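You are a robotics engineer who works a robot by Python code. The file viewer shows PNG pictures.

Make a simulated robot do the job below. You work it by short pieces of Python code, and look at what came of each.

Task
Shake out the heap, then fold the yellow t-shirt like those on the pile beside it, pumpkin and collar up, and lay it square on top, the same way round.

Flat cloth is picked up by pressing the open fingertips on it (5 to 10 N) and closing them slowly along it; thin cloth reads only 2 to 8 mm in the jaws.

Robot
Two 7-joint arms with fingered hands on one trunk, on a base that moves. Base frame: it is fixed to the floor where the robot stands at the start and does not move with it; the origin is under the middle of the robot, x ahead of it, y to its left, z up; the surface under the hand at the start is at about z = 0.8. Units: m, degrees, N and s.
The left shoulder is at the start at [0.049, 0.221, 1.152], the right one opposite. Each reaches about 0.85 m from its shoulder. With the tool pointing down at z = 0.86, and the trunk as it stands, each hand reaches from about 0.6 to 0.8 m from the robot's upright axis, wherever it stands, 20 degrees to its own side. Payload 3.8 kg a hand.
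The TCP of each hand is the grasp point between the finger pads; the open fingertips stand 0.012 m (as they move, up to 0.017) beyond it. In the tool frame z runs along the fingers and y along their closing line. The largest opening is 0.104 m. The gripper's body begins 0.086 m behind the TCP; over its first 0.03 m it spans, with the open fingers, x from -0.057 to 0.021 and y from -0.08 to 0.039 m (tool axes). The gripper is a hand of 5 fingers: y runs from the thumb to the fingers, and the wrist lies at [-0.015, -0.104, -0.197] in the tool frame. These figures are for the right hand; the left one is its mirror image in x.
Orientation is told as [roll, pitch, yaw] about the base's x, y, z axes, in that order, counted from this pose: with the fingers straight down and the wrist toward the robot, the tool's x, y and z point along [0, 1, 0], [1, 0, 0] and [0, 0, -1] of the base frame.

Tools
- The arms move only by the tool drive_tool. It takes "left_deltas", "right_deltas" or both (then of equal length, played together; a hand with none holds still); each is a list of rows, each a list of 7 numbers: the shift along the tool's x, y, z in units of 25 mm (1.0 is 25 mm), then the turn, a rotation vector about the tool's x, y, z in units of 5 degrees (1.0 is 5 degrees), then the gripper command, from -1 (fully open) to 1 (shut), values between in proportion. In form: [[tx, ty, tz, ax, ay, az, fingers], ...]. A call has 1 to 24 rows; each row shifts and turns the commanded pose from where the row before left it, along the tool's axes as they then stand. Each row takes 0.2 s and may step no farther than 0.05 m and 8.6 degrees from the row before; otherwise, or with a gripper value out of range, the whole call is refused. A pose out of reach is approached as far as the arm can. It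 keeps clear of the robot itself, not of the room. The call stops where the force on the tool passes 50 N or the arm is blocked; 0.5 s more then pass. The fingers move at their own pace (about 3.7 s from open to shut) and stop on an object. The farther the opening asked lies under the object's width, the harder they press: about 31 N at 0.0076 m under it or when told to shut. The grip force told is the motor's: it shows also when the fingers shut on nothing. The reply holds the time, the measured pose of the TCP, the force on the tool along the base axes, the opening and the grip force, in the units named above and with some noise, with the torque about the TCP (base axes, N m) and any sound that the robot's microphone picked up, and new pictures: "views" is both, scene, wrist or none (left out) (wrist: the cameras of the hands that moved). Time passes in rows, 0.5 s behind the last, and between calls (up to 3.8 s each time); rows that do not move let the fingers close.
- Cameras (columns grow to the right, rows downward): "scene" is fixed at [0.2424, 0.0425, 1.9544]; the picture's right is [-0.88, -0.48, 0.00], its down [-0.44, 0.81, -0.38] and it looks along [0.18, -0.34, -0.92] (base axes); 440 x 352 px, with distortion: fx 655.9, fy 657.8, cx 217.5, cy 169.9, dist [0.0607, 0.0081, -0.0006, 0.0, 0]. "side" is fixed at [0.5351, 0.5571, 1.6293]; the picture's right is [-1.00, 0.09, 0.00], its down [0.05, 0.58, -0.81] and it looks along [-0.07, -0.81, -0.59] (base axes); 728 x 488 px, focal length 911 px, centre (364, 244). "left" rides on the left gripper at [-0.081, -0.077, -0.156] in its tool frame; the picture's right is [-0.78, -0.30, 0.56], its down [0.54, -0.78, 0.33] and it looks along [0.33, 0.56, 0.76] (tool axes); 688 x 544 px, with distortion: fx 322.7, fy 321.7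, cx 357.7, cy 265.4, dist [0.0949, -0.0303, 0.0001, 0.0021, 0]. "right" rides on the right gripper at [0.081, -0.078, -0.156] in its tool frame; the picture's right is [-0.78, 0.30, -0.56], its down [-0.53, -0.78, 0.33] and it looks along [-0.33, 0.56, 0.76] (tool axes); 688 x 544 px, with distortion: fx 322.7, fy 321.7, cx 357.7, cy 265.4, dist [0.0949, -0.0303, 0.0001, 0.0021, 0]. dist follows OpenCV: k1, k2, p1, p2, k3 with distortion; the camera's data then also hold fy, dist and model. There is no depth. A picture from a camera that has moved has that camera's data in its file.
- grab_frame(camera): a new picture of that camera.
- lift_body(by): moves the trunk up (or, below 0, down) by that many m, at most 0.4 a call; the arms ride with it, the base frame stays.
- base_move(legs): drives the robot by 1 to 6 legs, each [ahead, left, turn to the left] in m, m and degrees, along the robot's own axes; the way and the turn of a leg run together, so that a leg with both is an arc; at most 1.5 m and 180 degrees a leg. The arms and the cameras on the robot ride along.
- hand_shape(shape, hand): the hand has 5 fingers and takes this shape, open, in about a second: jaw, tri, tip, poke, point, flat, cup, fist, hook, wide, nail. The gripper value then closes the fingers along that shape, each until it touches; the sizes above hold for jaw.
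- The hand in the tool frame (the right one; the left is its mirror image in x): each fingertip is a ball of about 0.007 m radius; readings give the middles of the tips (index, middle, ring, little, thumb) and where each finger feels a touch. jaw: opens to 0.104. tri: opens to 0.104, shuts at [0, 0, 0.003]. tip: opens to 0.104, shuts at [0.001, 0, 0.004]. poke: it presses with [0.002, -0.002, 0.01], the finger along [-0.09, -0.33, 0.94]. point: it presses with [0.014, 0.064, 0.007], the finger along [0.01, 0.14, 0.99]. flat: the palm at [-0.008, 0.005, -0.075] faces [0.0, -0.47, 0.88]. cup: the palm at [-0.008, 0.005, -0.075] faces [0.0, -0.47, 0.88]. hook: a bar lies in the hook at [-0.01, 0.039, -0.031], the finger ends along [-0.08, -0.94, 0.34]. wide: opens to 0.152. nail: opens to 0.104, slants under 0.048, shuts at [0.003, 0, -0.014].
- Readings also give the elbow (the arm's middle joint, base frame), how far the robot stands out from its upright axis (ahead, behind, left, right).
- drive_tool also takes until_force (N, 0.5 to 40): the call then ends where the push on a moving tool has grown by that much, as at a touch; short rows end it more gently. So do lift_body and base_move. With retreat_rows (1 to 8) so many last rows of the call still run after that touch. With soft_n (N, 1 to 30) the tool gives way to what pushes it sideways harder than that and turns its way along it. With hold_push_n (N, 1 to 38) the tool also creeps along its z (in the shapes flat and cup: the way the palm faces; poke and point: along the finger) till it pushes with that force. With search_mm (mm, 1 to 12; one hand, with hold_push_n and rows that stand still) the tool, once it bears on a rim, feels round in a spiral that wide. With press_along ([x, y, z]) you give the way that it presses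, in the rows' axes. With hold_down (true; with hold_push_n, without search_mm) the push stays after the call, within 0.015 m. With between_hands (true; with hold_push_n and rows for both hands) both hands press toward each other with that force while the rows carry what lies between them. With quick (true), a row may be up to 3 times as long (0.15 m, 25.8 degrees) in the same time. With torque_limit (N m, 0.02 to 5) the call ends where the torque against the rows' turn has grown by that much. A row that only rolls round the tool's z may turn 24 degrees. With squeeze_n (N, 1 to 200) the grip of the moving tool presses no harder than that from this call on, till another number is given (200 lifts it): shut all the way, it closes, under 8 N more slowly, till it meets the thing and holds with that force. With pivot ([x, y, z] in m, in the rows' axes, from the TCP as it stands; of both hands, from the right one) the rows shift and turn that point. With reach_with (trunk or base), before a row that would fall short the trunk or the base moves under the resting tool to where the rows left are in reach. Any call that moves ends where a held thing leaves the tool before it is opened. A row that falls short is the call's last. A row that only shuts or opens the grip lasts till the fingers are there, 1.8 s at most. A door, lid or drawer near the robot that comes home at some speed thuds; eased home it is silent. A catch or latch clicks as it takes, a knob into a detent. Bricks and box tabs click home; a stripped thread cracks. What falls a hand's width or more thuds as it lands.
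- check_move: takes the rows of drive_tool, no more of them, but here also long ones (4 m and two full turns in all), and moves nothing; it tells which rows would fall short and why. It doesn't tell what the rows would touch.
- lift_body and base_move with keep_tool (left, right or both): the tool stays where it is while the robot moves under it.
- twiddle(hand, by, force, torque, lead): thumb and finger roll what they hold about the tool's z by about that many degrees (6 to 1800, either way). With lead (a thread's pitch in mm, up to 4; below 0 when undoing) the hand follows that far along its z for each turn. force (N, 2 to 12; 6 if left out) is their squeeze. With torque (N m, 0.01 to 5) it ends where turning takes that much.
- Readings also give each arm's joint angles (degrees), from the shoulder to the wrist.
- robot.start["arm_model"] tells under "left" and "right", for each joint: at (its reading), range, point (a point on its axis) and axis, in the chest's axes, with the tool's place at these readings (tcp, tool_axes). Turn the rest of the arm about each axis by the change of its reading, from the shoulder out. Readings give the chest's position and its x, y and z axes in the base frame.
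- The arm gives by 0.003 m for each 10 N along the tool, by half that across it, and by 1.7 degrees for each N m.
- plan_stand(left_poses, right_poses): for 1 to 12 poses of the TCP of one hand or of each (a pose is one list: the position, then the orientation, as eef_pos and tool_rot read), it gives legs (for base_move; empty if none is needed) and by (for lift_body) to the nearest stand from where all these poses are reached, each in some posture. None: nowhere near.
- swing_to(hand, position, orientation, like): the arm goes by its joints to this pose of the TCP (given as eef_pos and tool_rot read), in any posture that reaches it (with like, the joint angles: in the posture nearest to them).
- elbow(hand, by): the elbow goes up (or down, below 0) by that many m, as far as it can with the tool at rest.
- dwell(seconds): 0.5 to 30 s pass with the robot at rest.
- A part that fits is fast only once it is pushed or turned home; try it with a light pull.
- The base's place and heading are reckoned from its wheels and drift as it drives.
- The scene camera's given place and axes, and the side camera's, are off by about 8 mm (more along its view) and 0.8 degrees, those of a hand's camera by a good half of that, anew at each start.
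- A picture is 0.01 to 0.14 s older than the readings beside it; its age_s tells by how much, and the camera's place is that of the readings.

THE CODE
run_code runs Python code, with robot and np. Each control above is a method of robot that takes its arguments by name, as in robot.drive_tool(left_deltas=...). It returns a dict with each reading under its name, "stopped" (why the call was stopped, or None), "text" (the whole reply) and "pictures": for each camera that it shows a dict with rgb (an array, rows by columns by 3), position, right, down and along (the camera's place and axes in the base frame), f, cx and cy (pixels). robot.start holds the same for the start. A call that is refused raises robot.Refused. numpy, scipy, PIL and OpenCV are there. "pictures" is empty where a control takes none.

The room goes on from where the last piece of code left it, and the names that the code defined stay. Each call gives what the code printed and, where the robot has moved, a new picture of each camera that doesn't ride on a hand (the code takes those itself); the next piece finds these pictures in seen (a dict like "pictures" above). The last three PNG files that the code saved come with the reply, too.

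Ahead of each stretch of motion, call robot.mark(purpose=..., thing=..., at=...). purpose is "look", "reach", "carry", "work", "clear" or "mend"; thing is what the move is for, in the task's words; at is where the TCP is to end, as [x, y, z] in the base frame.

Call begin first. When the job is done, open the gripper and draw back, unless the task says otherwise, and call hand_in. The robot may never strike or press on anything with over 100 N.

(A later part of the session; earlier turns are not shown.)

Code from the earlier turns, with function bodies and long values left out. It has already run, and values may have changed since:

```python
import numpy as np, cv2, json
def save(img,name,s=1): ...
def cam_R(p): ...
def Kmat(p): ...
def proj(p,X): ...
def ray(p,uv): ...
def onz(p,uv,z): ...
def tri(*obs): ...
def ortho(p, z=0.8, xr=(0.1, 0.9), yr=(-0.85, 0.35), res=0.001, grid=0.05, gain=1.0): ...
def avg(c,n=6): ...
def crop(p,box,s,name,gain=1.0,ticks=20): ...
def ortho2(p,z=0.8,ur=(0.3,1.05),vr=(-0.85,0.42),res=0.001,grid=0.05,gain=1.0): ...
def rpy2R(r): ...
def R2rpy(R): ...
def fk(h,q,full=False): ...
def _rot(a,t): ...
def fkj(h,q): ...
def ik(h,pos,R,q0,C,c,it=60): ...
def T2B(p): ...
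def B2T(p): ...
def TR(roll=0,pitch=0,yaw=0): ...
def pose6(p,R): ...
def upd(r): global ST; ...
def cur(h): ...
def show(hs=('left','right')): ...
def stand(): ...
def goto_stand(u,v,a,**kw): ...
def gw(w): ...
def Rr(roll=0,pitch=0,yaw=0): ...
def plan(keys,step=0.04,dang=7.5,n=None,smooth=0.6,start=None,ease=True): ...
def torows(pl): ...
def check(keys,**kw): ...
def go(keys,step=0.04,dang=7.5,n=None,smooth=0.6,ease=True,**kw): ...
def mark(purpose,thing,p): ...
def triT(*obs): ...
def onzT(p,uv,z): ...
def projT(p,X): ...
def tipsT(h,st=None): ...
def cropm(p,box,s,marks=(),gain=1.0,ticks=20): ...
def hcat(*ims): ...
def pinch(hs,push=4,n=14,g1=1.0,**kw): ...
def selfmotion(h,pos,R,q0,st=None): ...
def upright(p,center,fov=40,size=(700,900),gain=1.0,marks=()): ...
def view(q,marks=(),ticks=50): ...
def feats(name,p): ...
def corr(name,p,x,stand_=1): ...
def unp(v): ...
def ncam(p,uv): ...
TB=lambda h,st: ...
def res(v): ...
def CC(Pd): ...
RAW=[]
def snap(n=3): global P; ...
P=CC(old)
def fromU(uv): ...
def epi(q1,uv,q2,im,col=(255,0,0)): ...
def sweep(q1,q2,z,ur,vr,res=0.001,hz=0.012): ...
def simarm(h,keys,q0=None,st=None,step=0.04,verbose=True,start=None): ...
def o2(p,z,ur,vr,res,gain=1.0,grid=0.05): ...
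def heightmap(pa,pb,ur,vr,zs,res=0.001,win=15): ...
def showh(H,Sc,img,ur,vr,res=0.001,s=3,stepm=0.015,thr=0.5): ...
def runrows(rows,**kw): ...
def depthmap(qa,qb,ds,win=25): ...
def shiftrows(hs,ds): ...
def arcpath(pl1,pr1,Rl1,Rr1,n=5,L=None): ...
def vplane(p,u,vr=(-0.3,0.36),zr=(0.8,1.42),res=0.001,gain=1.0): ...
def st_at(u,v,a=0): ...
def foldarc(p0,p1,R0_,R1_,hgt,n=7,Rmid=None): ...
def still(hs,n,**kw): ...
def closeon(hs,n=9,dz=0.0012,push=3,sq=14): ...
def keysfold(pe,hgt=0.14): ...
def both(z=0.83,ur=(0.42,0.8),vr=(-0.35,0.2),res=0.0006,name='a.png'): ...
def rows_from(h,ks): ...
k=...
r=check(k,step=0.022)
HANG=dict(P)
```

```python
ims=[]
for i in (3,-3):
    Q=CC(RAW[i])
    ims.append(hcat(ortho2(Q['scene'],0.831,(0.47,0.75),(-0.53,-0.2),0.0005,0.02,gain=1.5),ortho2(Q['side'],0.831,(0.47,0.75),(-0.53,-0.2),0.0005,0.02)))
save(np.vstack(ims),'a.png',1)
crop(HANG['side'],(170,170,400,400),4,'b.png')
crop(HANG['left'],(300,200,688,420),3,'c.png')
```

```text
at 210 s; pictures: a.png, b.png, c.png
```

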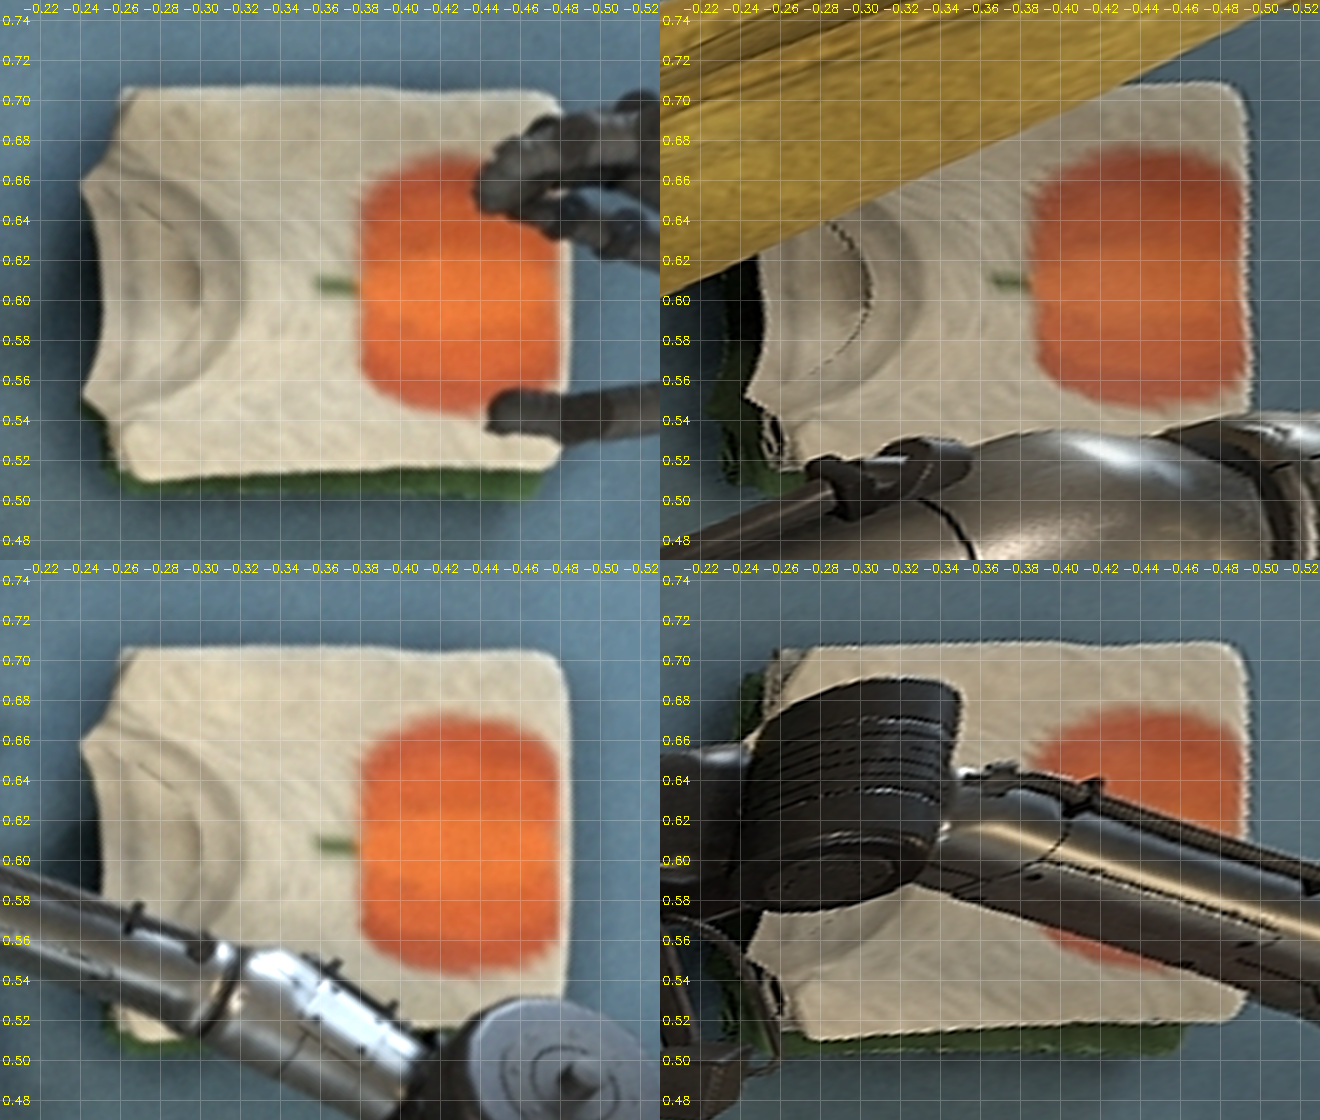

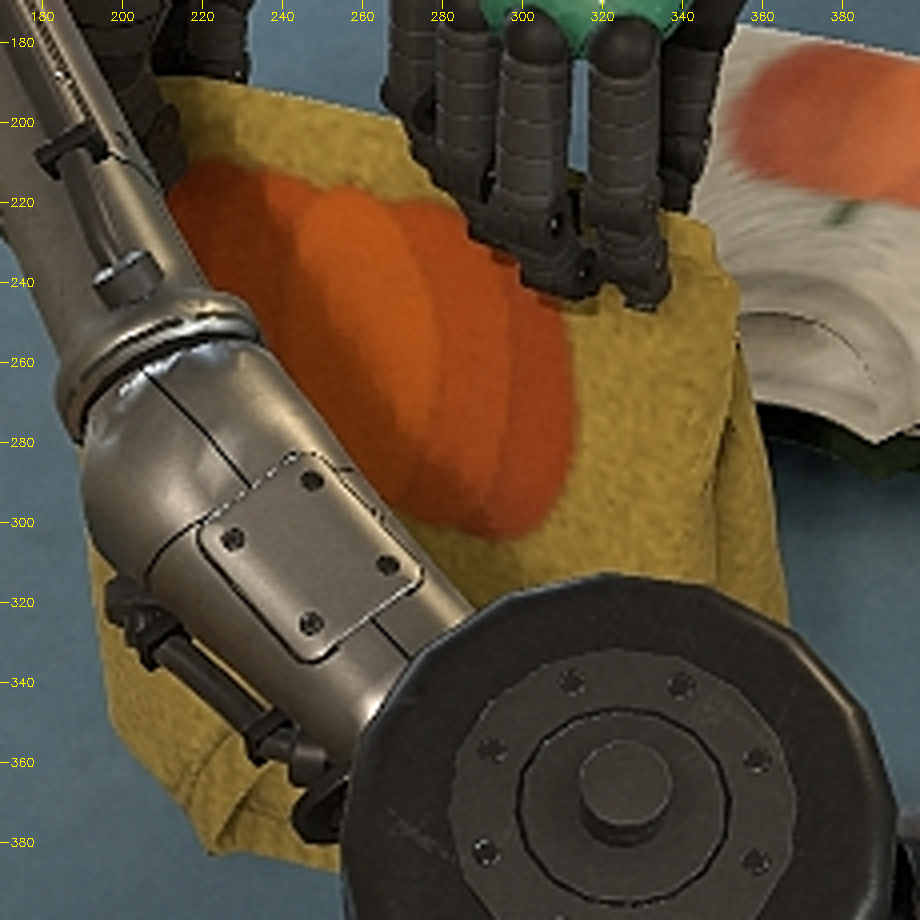

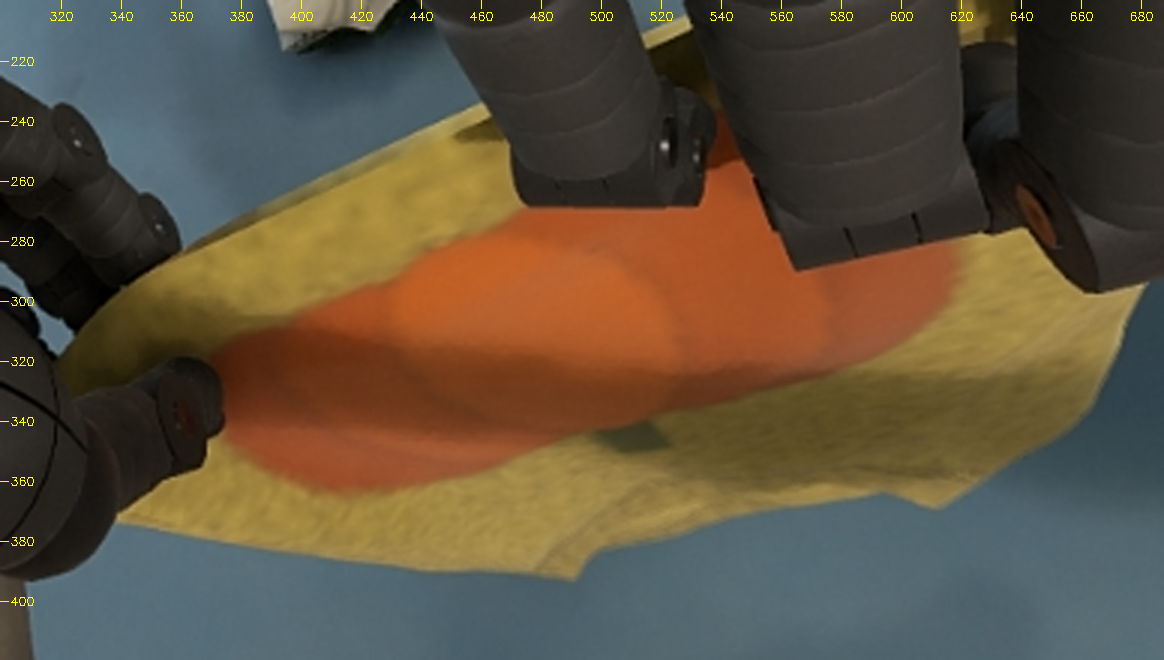

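```python
print('collar far',triT((HANG['side'],(222,383)),(HANG['left'],(492,393))))
print('shoulder far',triT((HANG['side'],(197,350)),(HANG['left'],(440,389))))
def onv(p,uv,v):
    a=onzT(p,uv,0.8); b=onzT(p,uv,1.2); t=(v-a[1])/(b[1]-a[1]); return (a+t*(b-a)).round(3)
print('top edge',onv(HANG['side'],(240,193),0.022),'near top corner',onv(HANG['side'],(347,226),0.024),onv(HANG['side'],(354,243),0.024))
print('pumpkin near edge',onv(HANG['side'],(313,275),0.034))
crop(HANG['scene'],(50,70,210,260),5,'a.png',gain=1.5)
crop(HANG['right'],(180,260,540,480),3,'b.png')
```

```text
collar far (array([0.6703, 0.045 , 0.8561]), array([0.0022, 0.0022]))
shoulder far (array([0.7111, 0.0298, 0.8849]), array([0.0045, 0.0045]))
top edge [0.632 0.022 1.121] near top corner [0.513 0.024 1.109] [0.505 0.024 1.089]
pumpkin near edge [0.548 0.034 1.044]
at 210 s; pictures: a.png, b.png
```

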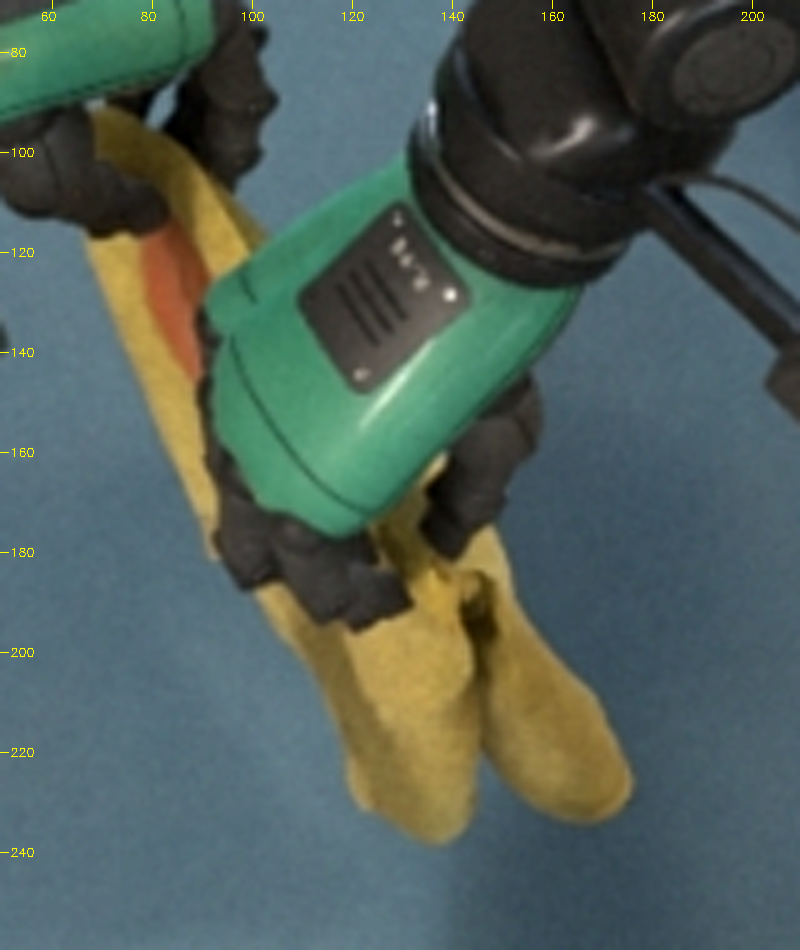

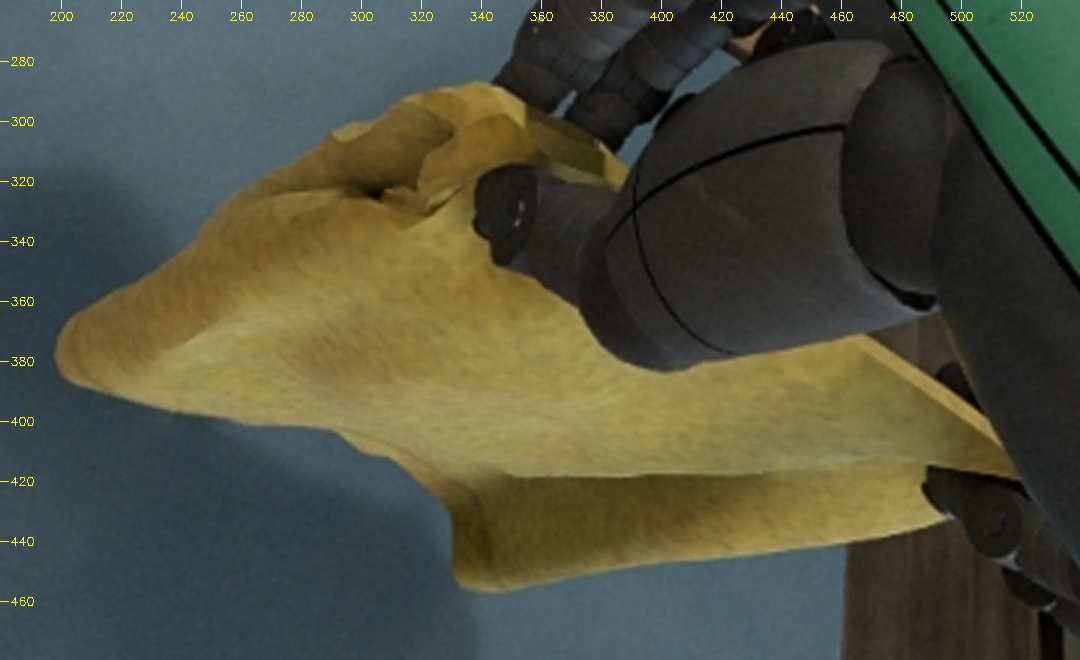

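```python
print('near hem corner',triT((HANG['scene'],(173,231)),(HANG['right'],(199,380))))
mark('carry','yellow t-shirt: to the pile',[0.602,-0.248,1.10])
goto_stand(0.106,-0.275,0)
show(); snap(3)
save(hcat(P['left']['rgb'],P['right']['rgb']),'c.png',1)
save(P['side']['rgb'][30:350,200:560],'a.png',2.8)
```

```text
near hem corner (array([ 0.5054, -0.0122,  0.8738]), array([0.0024, 0.0024]))
leg [-0.002 -0.271  0.1  ] stand [ 0.103 -0.269  0.5  ] None
t 212.3 stopped None
left T [ 0.6718 -0.2396  1.0991] rpy [ -0.1  -2.2 -84.7] F [-0.8  0.5 -0.7] w 0.0094 gf 14.1 q [100.1, 24.9, -68.2, 67.3, 109.0, -82.3, -40.4] elb [0.43 0.05 1.17]
right T [ 0.5292 -0.239   1.1005] rpy [ 0.   1.8 86.3] F [ 0.7 -0.   0.4] w 0.0084 gf 13.8 q [93.9, 28.8, -60.6, 101.7, 99.9, -83.0, -11.8] elb [ 0.42 -0.61  1.15]
at 212 s; pictures: scene, side, c.png, a.png
```

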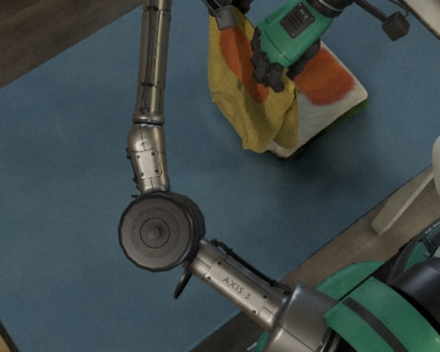

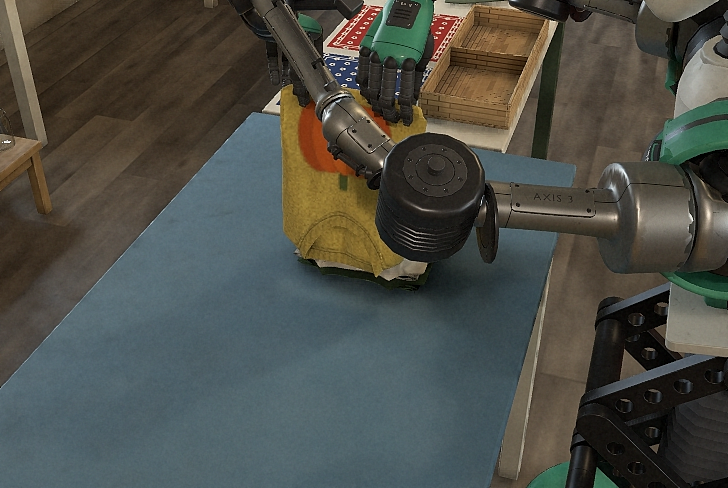

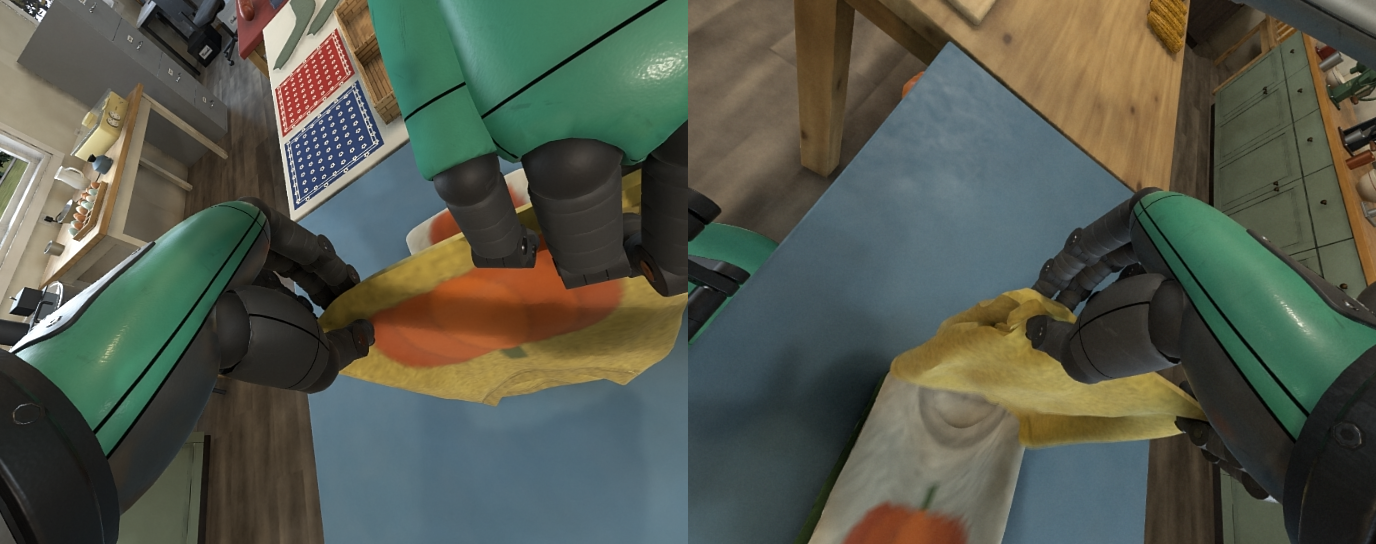

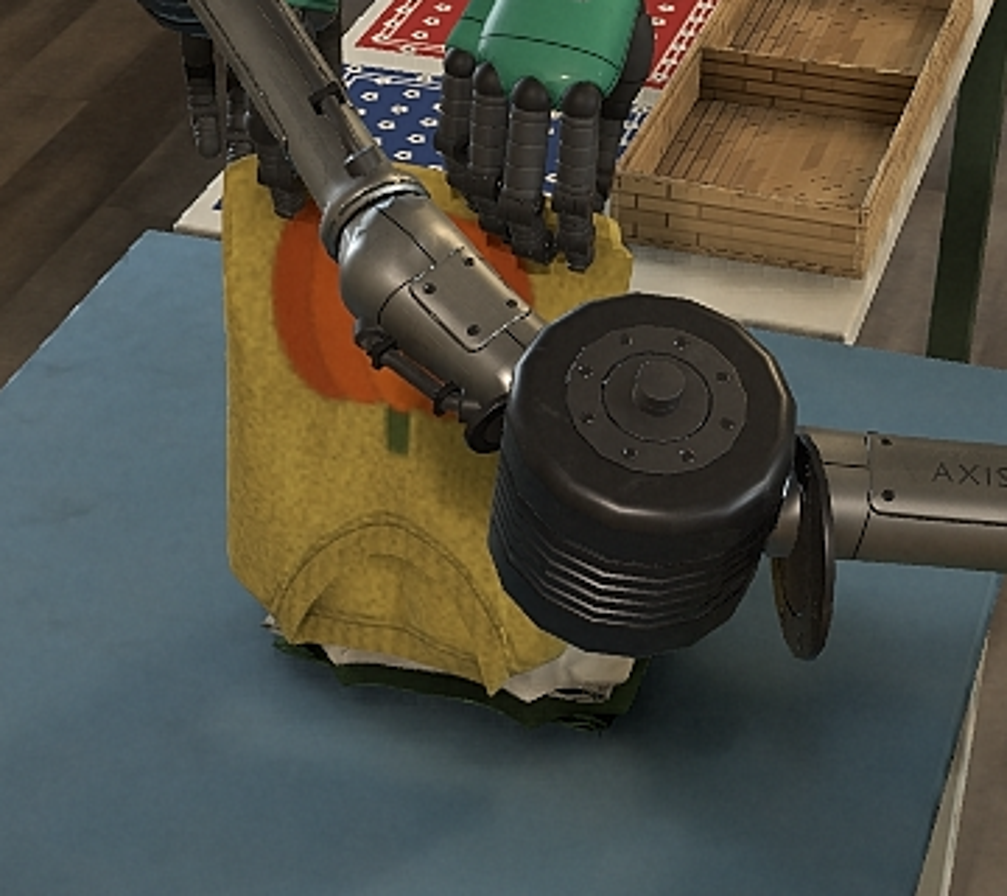

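```python
snap(3); H2=dict(P)
save(hcat(crop(P['side'],(270,190,440,310),5,None),crop(P['scene'],(190,60,320,170),5,None,gain=1.6)),'a.png')
crop(P['left'],(330,300,688,430),3.5,'b.png')
crop(P['right'],(180,300,420,544),4,'c.png')
```

```text
at 214 s; pictures: a.png, b.png, c.png
```

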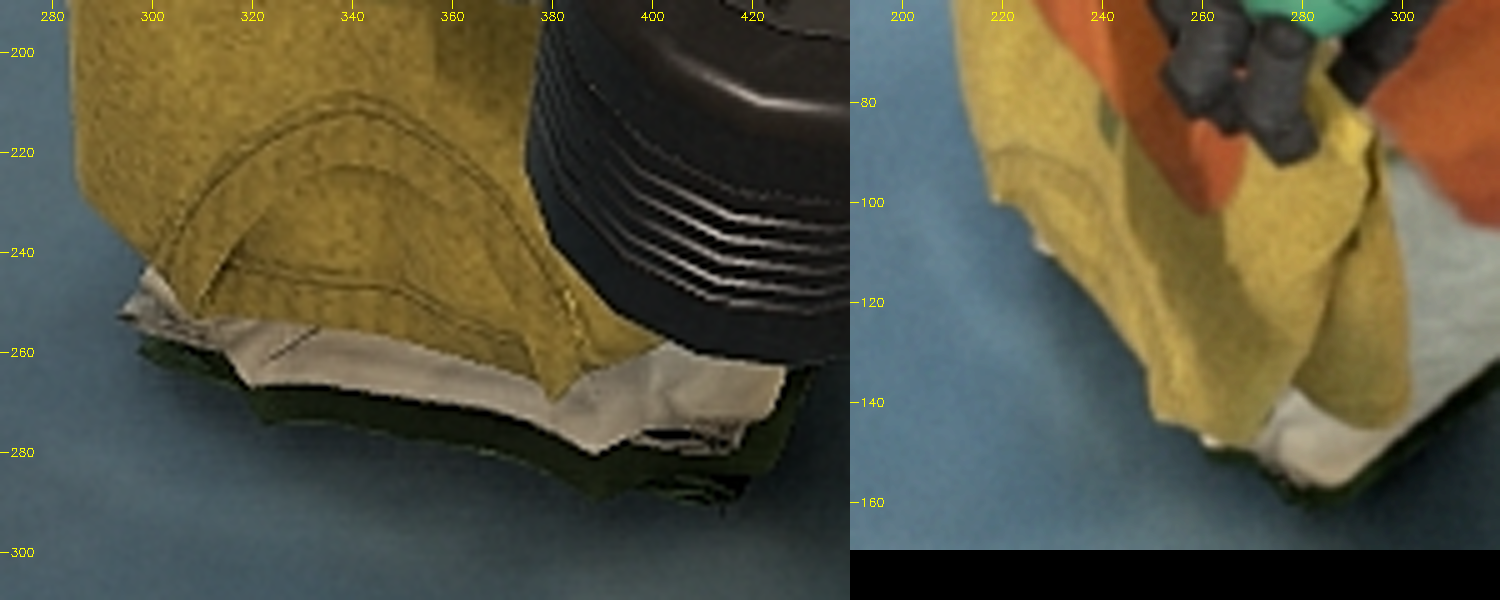

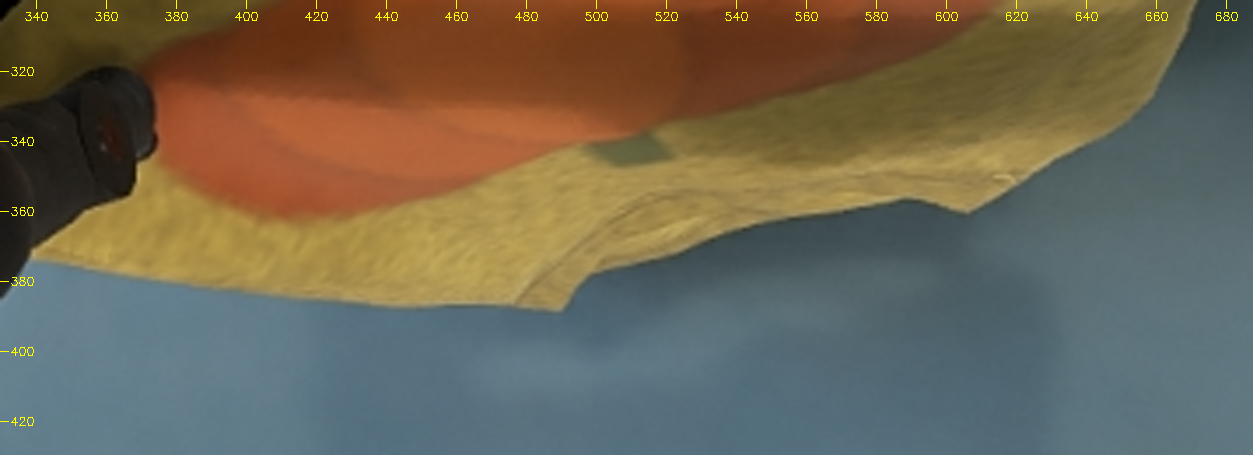

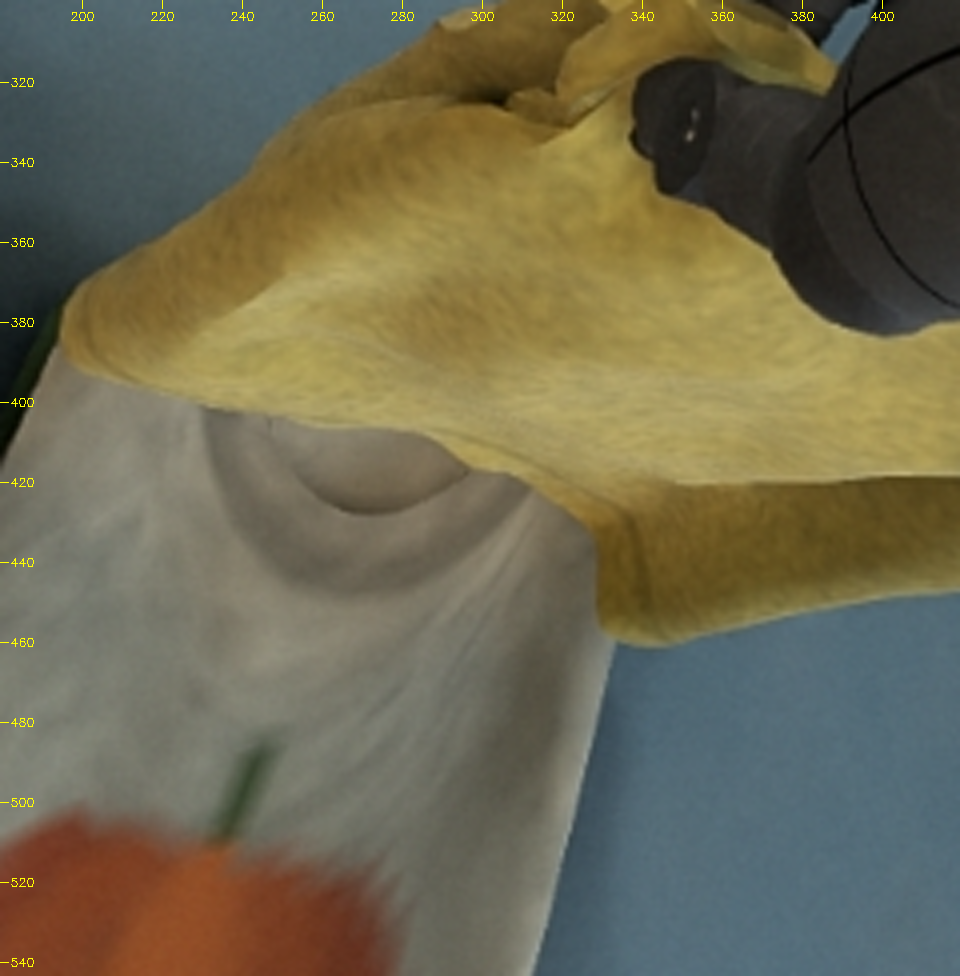

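```python
print('Y far tip',triT((P['side'],(309,253.5)),(P['scene'],(218.5,99.5))),triT((P['side'],(309,253.5)),(P['left'],(490,388.5))))
print('Y near tip',triT((P['side'],(380.5,269.5)),(P['scene'],(251,143))),triT((P['side'],(380.5,269.5)),(P['left'],(606,360.5))))
print('B far tip',triT((P['side'],(320,267)),(P['scene'],(226.5,109))))
print('B near tip',triT((P['side'],(389,280.5)),(P['scene'],(260.5,148))))
print('near hem corner',triT((P['scene'],(299,143)),(P['right'],(196,387))))
print('B stem tip from right cam',onzT(P['right'],(246,485),0.835),' stem base',onzT(P['right'],(236,510),0.835))
print('B far edge from right cam',onzT(P['right'],(332,465),0.83),onzT(P['right'],(313,540),0.83))
print('hem far corner if z=.885',onzT(P['right'],(330,455),0.885),' near',onzT(P['right'],(196,387),0.885))
show()
```

```text
Y far tip (array([ 0.6694, -0.2307,  0.858 ]), array([0.0011, 0.0011])) (array([ 0.6662, -0.2221,  0.8645]), array([0.0015, 0.0015]))
Y near tip (array([ 0.5595, -0.2229,  0.8635]), array([0.0019, 0.0019])) (array([ 0.5597, -0.2176,  0.8659]), array([0.0036, 0.0036]))
B far tip (array([ 0.6565, -0.2401,  0.8299]), array([0.0005, 0.0005]))
B near tip (array([ 0.5519, -0.2411,  0.8321]), array([0.0011, 0.0011]))
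near hem corner (array([ 0.502 , -0.2849,  0.8852]), array([0.0012, 0.0012]))
B stem tip from right cam [ 0.6017 -0.3518  0.835 ]  stem base [ 0.6012 -0.3731  0.835 ]
B far edge from right cam [ 0.7017 -0.312   0.83  ] [ 0.7023 -0.3837  0.83  ]
hem far corner if z=.885 [ 0.6631 -0.3039  0.885 ]  near [ 0.5008 -0.2853  0.885 ]
t 212.3 stopped None
left T [ 0.6718 -0.2396  1.0991] rpy [ -0.1  -2.2 -84.7] F [-0.8  0.5 -0.7] w 0.0094 gf 14.1 q [100.1, 24.9, -68.2, 67.3, 109.0, -82.3, -40.4] elb [0.43 0.05 1.17]
right T [ 0.5292 -0.239   1.1005] rpy [ 0.   1.8 86.3] F [ 0.7 -0.   0.4] w 0.0084 gf 13.8 q [93.9, 28.8, -60.6, 101.7, 99.9, -83.0, -11.8] elb [ 0.42 -0.61  1.15]
at 214 s; pictures: none, as the robot has not moved
```

```python
UL,UR=0.669,0.526
path=[(-0.212,1.078),(-0.207,1.052),(-0.25,1.038),(-0.31,1.012),(-0.375,0.962),(-0.42,0.915),(-0.45,0.88),(-0.462,0.866),(-0.48,0.872),(-0.485,0.89)]
for pmax in (4,8):
    pL=[3,6,8,10,12,10,pmax+1,pmax,1,-2]; pR=[-3,-6,-9,-13,-17,-21,-24,-25,-22,-18]
    yL=[-84,-84,-83,-82,-80,-79,-78,-78,-78,-78]
    KL={'left':[([UL,v,z],Rr(0,p,y)) for (v,z),p,y in zip(path,pL,yL)],'right':[([UR,v,z],Rr(0,p,85)) for (v,z),p in zip(path,pR)]}
    r=check(KL,step=0.025)
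    for n in (5,6,8,9,10): simarm('left',KL['left'][:n])
simarm('right',KL['right'][:8])
```

```text
18 rows; every row is in reach
left fingertips at the last pose, as now bent (base frame): [[0.396, -0.732, 0.886], [0.412, -0.736, 0.886], [0.43, -0.736, 0.89], [0.443, -0.739, 0.902], [0.405, -0.714, 0.889]]
right fingertips at the last pose, as now bent (base frame): [[0.276, -0.646, 0.89], [0.29, -0.656, 0.889], [0.302, -0.668, 0.891], [0.314, -0.678, 0.903], [0.271, -0.666, 0.885]]
left worst 0.0005 q [ 96.  -0. -82.  51.  96. -74. -31.] elbow [ 0.44 -0.08  1.15]
left worst 0.0005 q [ 92.  -9. -83.  42.  94. -68. -32.] elbow [ 0.43 -0.12  1.13]
left worst 0.0005 q [ 86. -15. -83.  33.  94. -58. -37.] elbow [ 0.42 -0.15  1.1 ]
left worst 0.0005 q [ 86. -17. -81.  31.  95. -56. -38.] elbow [ 0.42 -0.16  1.1 ]
left worst 0.0005 q [ 86. -14. -80.  36.  95. -55. -36.] elbow [ 0.42 -0.14  1.1 ]
19 rows; every row is in reach
left fingertips at the last pose, as now bent (base frame): [[0.396, -0.732, 0.886], [0.412, -0.736, 0.886], [0.43, -0.736, 0.89], [0.443, -0.74, 0.902], [0.405, -0.714, 0.889]]
right fingertips at the last pose, as now bent (base frame): [[0.276, -0.647, 0.89], [0.29, -0.656, 0.89], [0.302, -0.668, 0.891], [0.314, -0.679, 0.904], [0.271, -0.666, 0.886]]
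left worst 0.0005 q [ 96.  -0. -82.  51.  96. -74. -31.] elbow [ 0.44 -0.08  1.15]
left worst 0.0005 q [ 92.  -9. -83.  42.  94. -68. -32.] elbow [ 0.43 -0.12  1.13]
left worst 0.0015 q [ 89. -21. -90.  24. 102. -60. -39.] elbow [ 0.41 -0.18  1.11]
left worst 0.0005 q [ 86. -17. -81.  31.  95. -56. -38.] elbow [ 0.42 -0.16  1.1 ]
left worst 0.0005 q [ 86. -14. -80.  36.  95. -55. -36.] elbow [ 0.42 -0.14  1.1 ]
right worst 0.0 q [ 38.  73. -47. 104. 135. -56. -84.] elbow [ 0.23 -0.76  1.07]
at 214 s; pictures: scene, side
```

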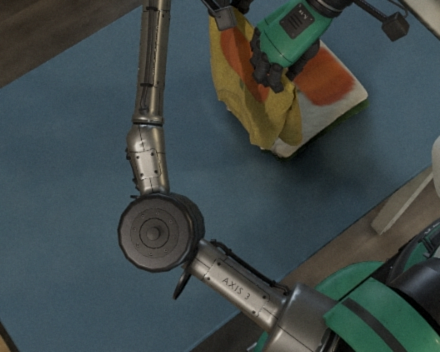

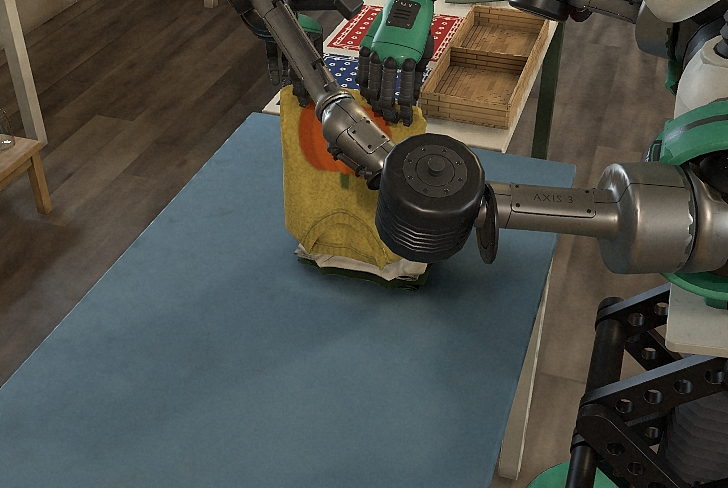

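```python
path=[(-0.218,1.078),(-0.213,1.052),(-0.25,1.036),(-0.31,1.008),(-0.375,0.960),(-0.42,0.915),(-0.45,0.88),(-0.462,0.866)]
pL=[3,6,8,10,12,10,7,6]; pR=[-3,-6,-9,-13,-17,-21,-24,-25]; yL=[-84,-84,-83,-82,-80,-79,-78,-78]
KL={'left':[([UL,v,z],Rr(0,p,y)) for (v,z),p,y in zip(path,pL,yL)],'right':[([UR,v,z],Rr(0,p,85)) for (v,z),p in zip(path,pR)]}
mark('carry','yellow t-shirt: lay it on the pile',[0.598,-0.462,0.866])
go({h:KL[h][:5] for h in KL},step=0.017)
show(); snap(3)
both(0.85,(0.44,0.78),(-0.55,-0.12),0.0005)
save(hcat(P['left']['rgb'],P['right']['rgb']),'c.png',1)
```

```text
t 217.9 stopped None
left T [ 0.669  -0.3767  0.9592] rpy [  0.1  11.9 -80. ] F [-0.1  0.2 -0.1] w 0.009 gf 14.4 q [95.1, -0.3, -80.2, 51.6, 94.1, -74.2, -30.4] elb [ 0.44 -0.08  1.14]
right T [ 0.5258 -0.3766  0.9592] rpy [  0.  -16.8  84.9] F [ 0.7 -0.2  0.4] w 0.0084 gf 13.9 q [56.6, 64.5, -49.3, 117.0, 113.0, -58.7, -46.9] elb [ 0.28 -0.75  1.07]
at 218 s; pictures: scene, side, a.png, c.png
```

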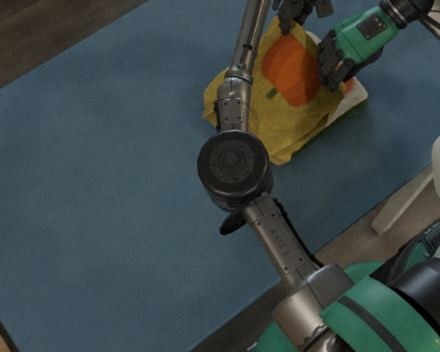

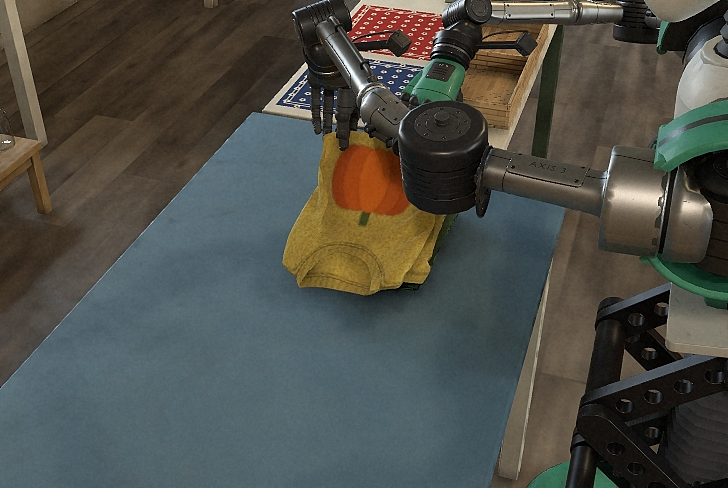

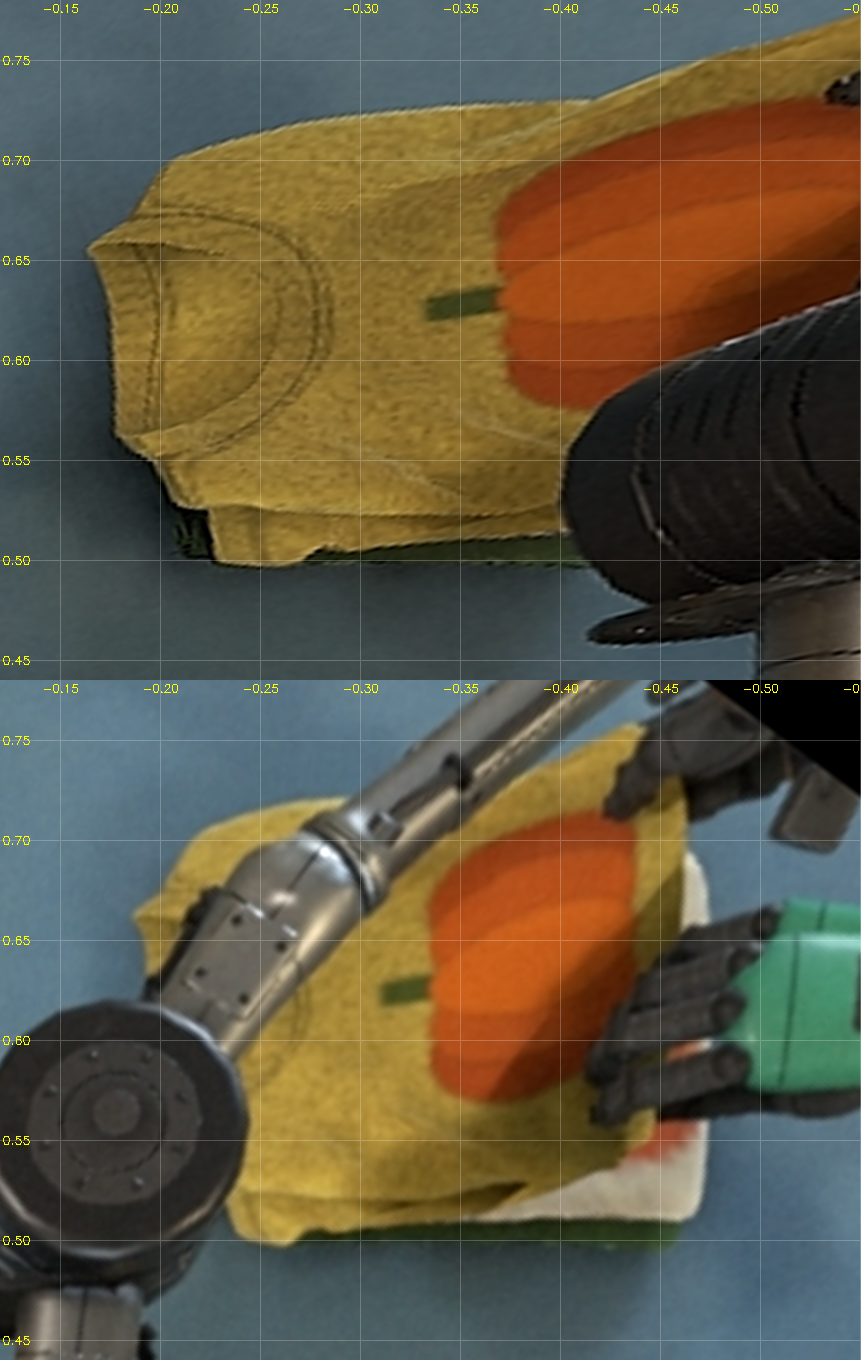

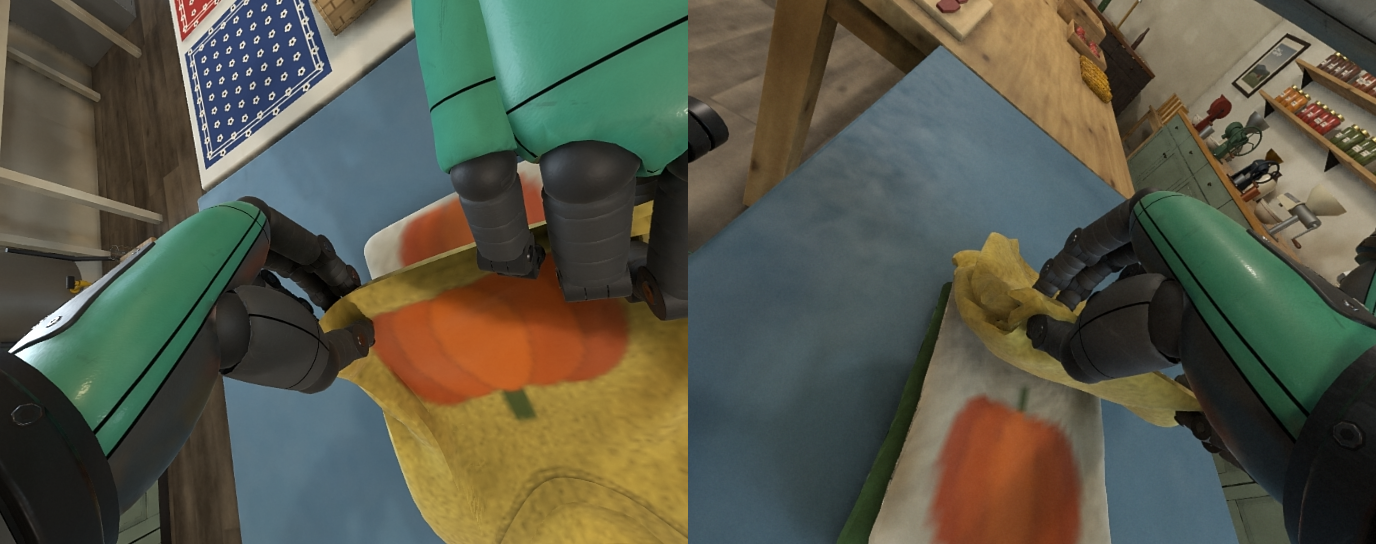

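```python
UL,UR=0.666,0.523
path=[(-0.422,0.920),(-0.452,0.888),(-0.462,0.873)]
pL=[10,7,6]; pR=[-21,-24,-25]; yL=[-79,-78,-78]
K2={'left':[([UL,v,z],Rr(0,p,y)) for (v,z),p,y in zip(path,pL,yL)],'right':[([UR,v,z],Rr(0,p,85)) for (v,z),p in zip(path,pR)]}
r=check(K2,step=0.017); assert 'every row' in r['text']
go(K2,step=0.017)
show(); snap(3)
both(0.855,(0.44,0.78),(-0.55,-0.12),0.0005)
save(hcat(P['left']['rgb'],P['right']['rgb']),'c.png',1)
```

```text
9 rows; every row is in reach
left fingertips at the last pose, as now bent (base frame): [[0.404, -0.708, 0.868], [0.42, -0.711, 0.868], [0.438, -0.711, 0.873], [0.451, -0.717, 0.884], [0.413, -0.69, 0.872]]
right fingertips at the last pose, as now bent (base frame): [[0.284, -0.623, 0.875], [0.298, -0.632, 0.874], [0.31, -0.644, 0.875], [0.321, -0.656, 0.887], [0.28, -0.642, 0.869]]
t 220.3 stopped None
left T [ 0.6658 -0.4617  0.874 ] rpy [  0.2   6.  -78. ] F [-0.4  0.6  0.4] w 0.009 gf 13.5 q [88.3, -14.9, -85.4, 33.8, 95.9, -59.8, -34.9] elb [ 0.42 -0.15  1.11]
right T [ 0.5234 -0.461   0.8729] rpy [  0.1 -25.1  84.8] F [0.9 0.1 0.6] w 0.0084 gf 14.3 q [38.5, 73.9, -46.9, 106.1, 135.4, -55.7, -83.1] elb [ 0.23 -0.77  1.08]
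at 220 s; pictures: scene, side, a.png, c.png
```

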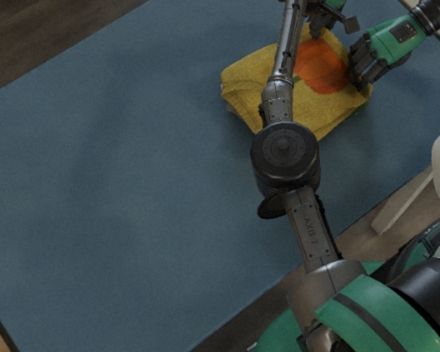

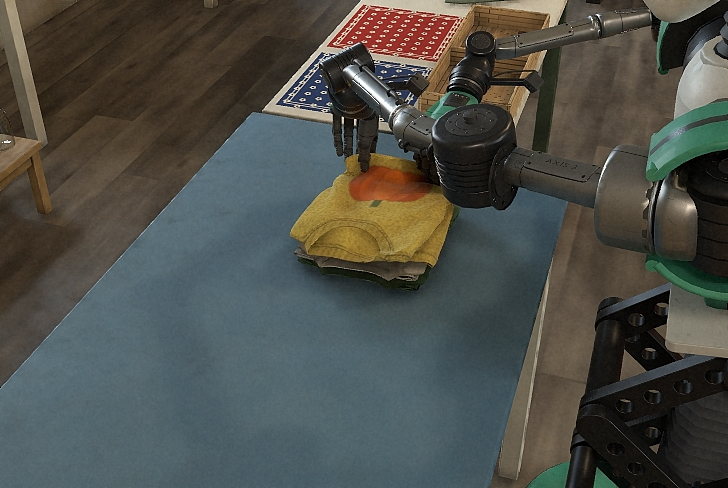

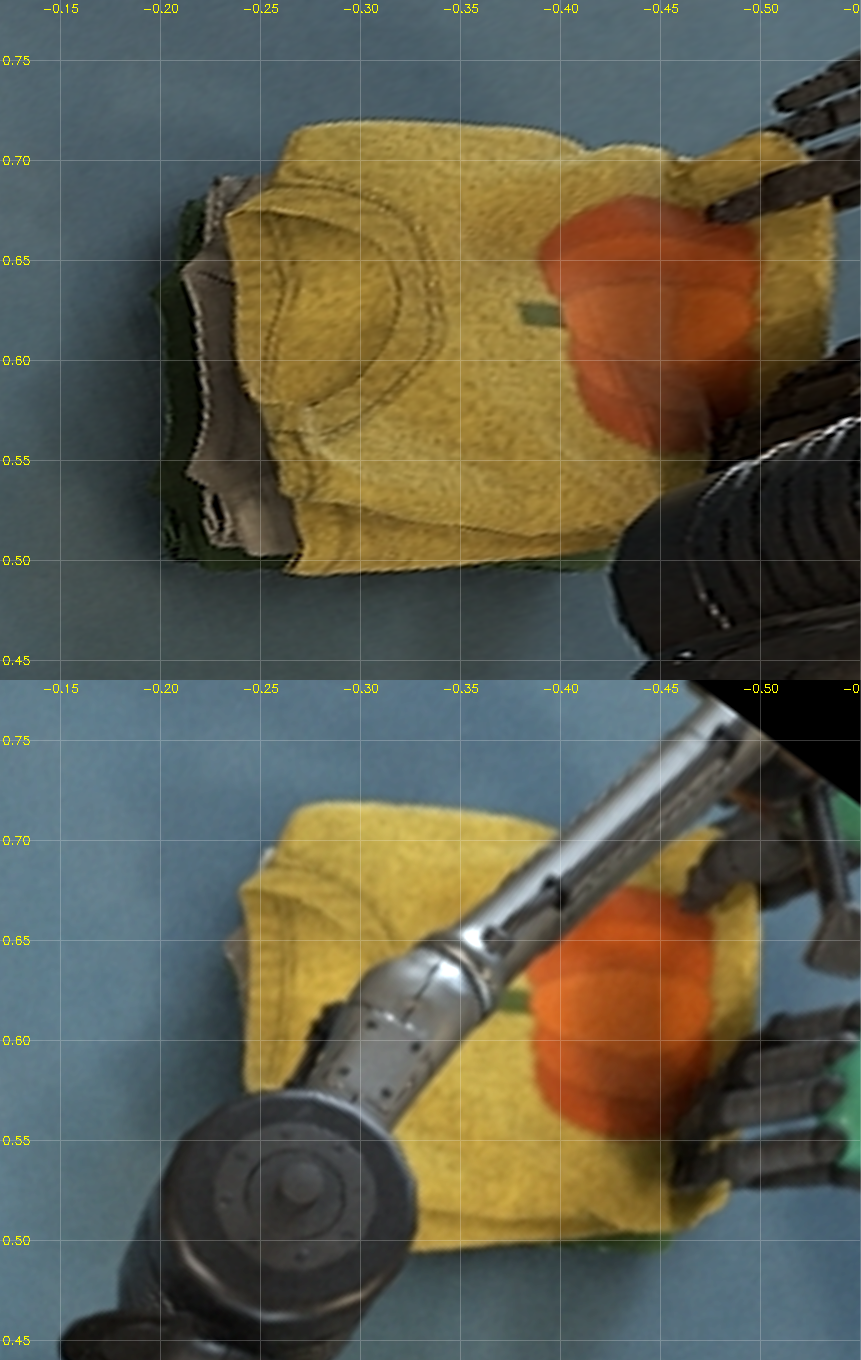

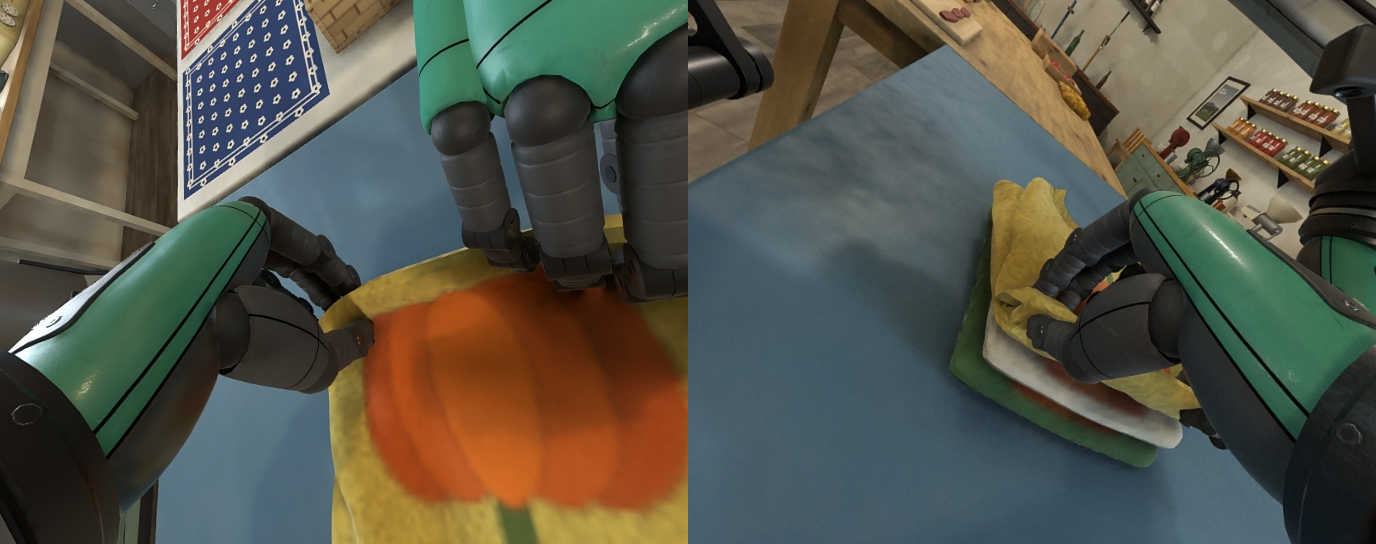

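```python
mark('carry','yellow t-shirt: set the fold down on the pile',[0.595,-0.458,0.865])
go({'left':[([UL,-0.458,0.866],Rr(0,6,-78))],'right':[([UR,-0.458,0.866],Rr(0,-25,85))]},n=2)
mark('clear','yellow t-shirt: let go',[0.595,-0.474,0.93])
vs=[-0.003,-0.006,-0.010,-0.015,-0.019,-0.020,-0.018,-0.014]; zs=[0,0,0.001,0.004,0.013,0.028,0.048,0.064]
ws=[0.023,0.029,0.034,0.039,0.043,0.046,0.048,0.05]
rows={}
for h,pt0,pt1,yw in (('left',6,-4,-78),('right',-25,-14,85)):
    p,R=cur(h); pts=np.linspace(pt0,pt1,9)[1:]
    rows[h]=[[0,0,0,0,0,0,gw(0.017)]]+rows_from(h,[(p+[0,v_,z_],Rr(0,pt,yw),gw(w_)) for v_,z_,w_,pt in zip(vs,zs,ws,pts)])
t=robot.check_move(left_deltas=rows['left'],right_deltas=rows['right'])['text']; print(t[:80]); assert 'every row' in t
runrows(rows)
show(); snap(3)
both(0.855,(0.44,0.78),(-0.55,-0.12),0.0005)
save(hcat(P['left']['rgb'],P['right']['rgb']),'c.png',1)
```

```text
every row is in reach
left fingertips at the last pose, as now bent (base frame)
t 224.3 stopped None
left T [ 0.6662 -0.4721  0.9297] rpy [  0.2  -3.7 -78. ] F [-0.1  0.2  0.1] w 0.0474 gf 0.0 q [90.5, -5.9, -82.7, 48.7, 98.3, -54.6, -30.5] elb [ 0.44 -0.11  1.12]
right T [ 0.5227 -0.4715  0.9306] rpy [ -0.3 -14.   85.1] F [-0.1 -0.3  0.3] w 0.0494 gf 0.0 q [48.4, 76.4, -44.8, 112.6, 123.4, -62.4, -64.1] elb [ 0.23 -0.77  1.1 ]
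at 224 s; pictures: scene, side, a.png, c.png
```

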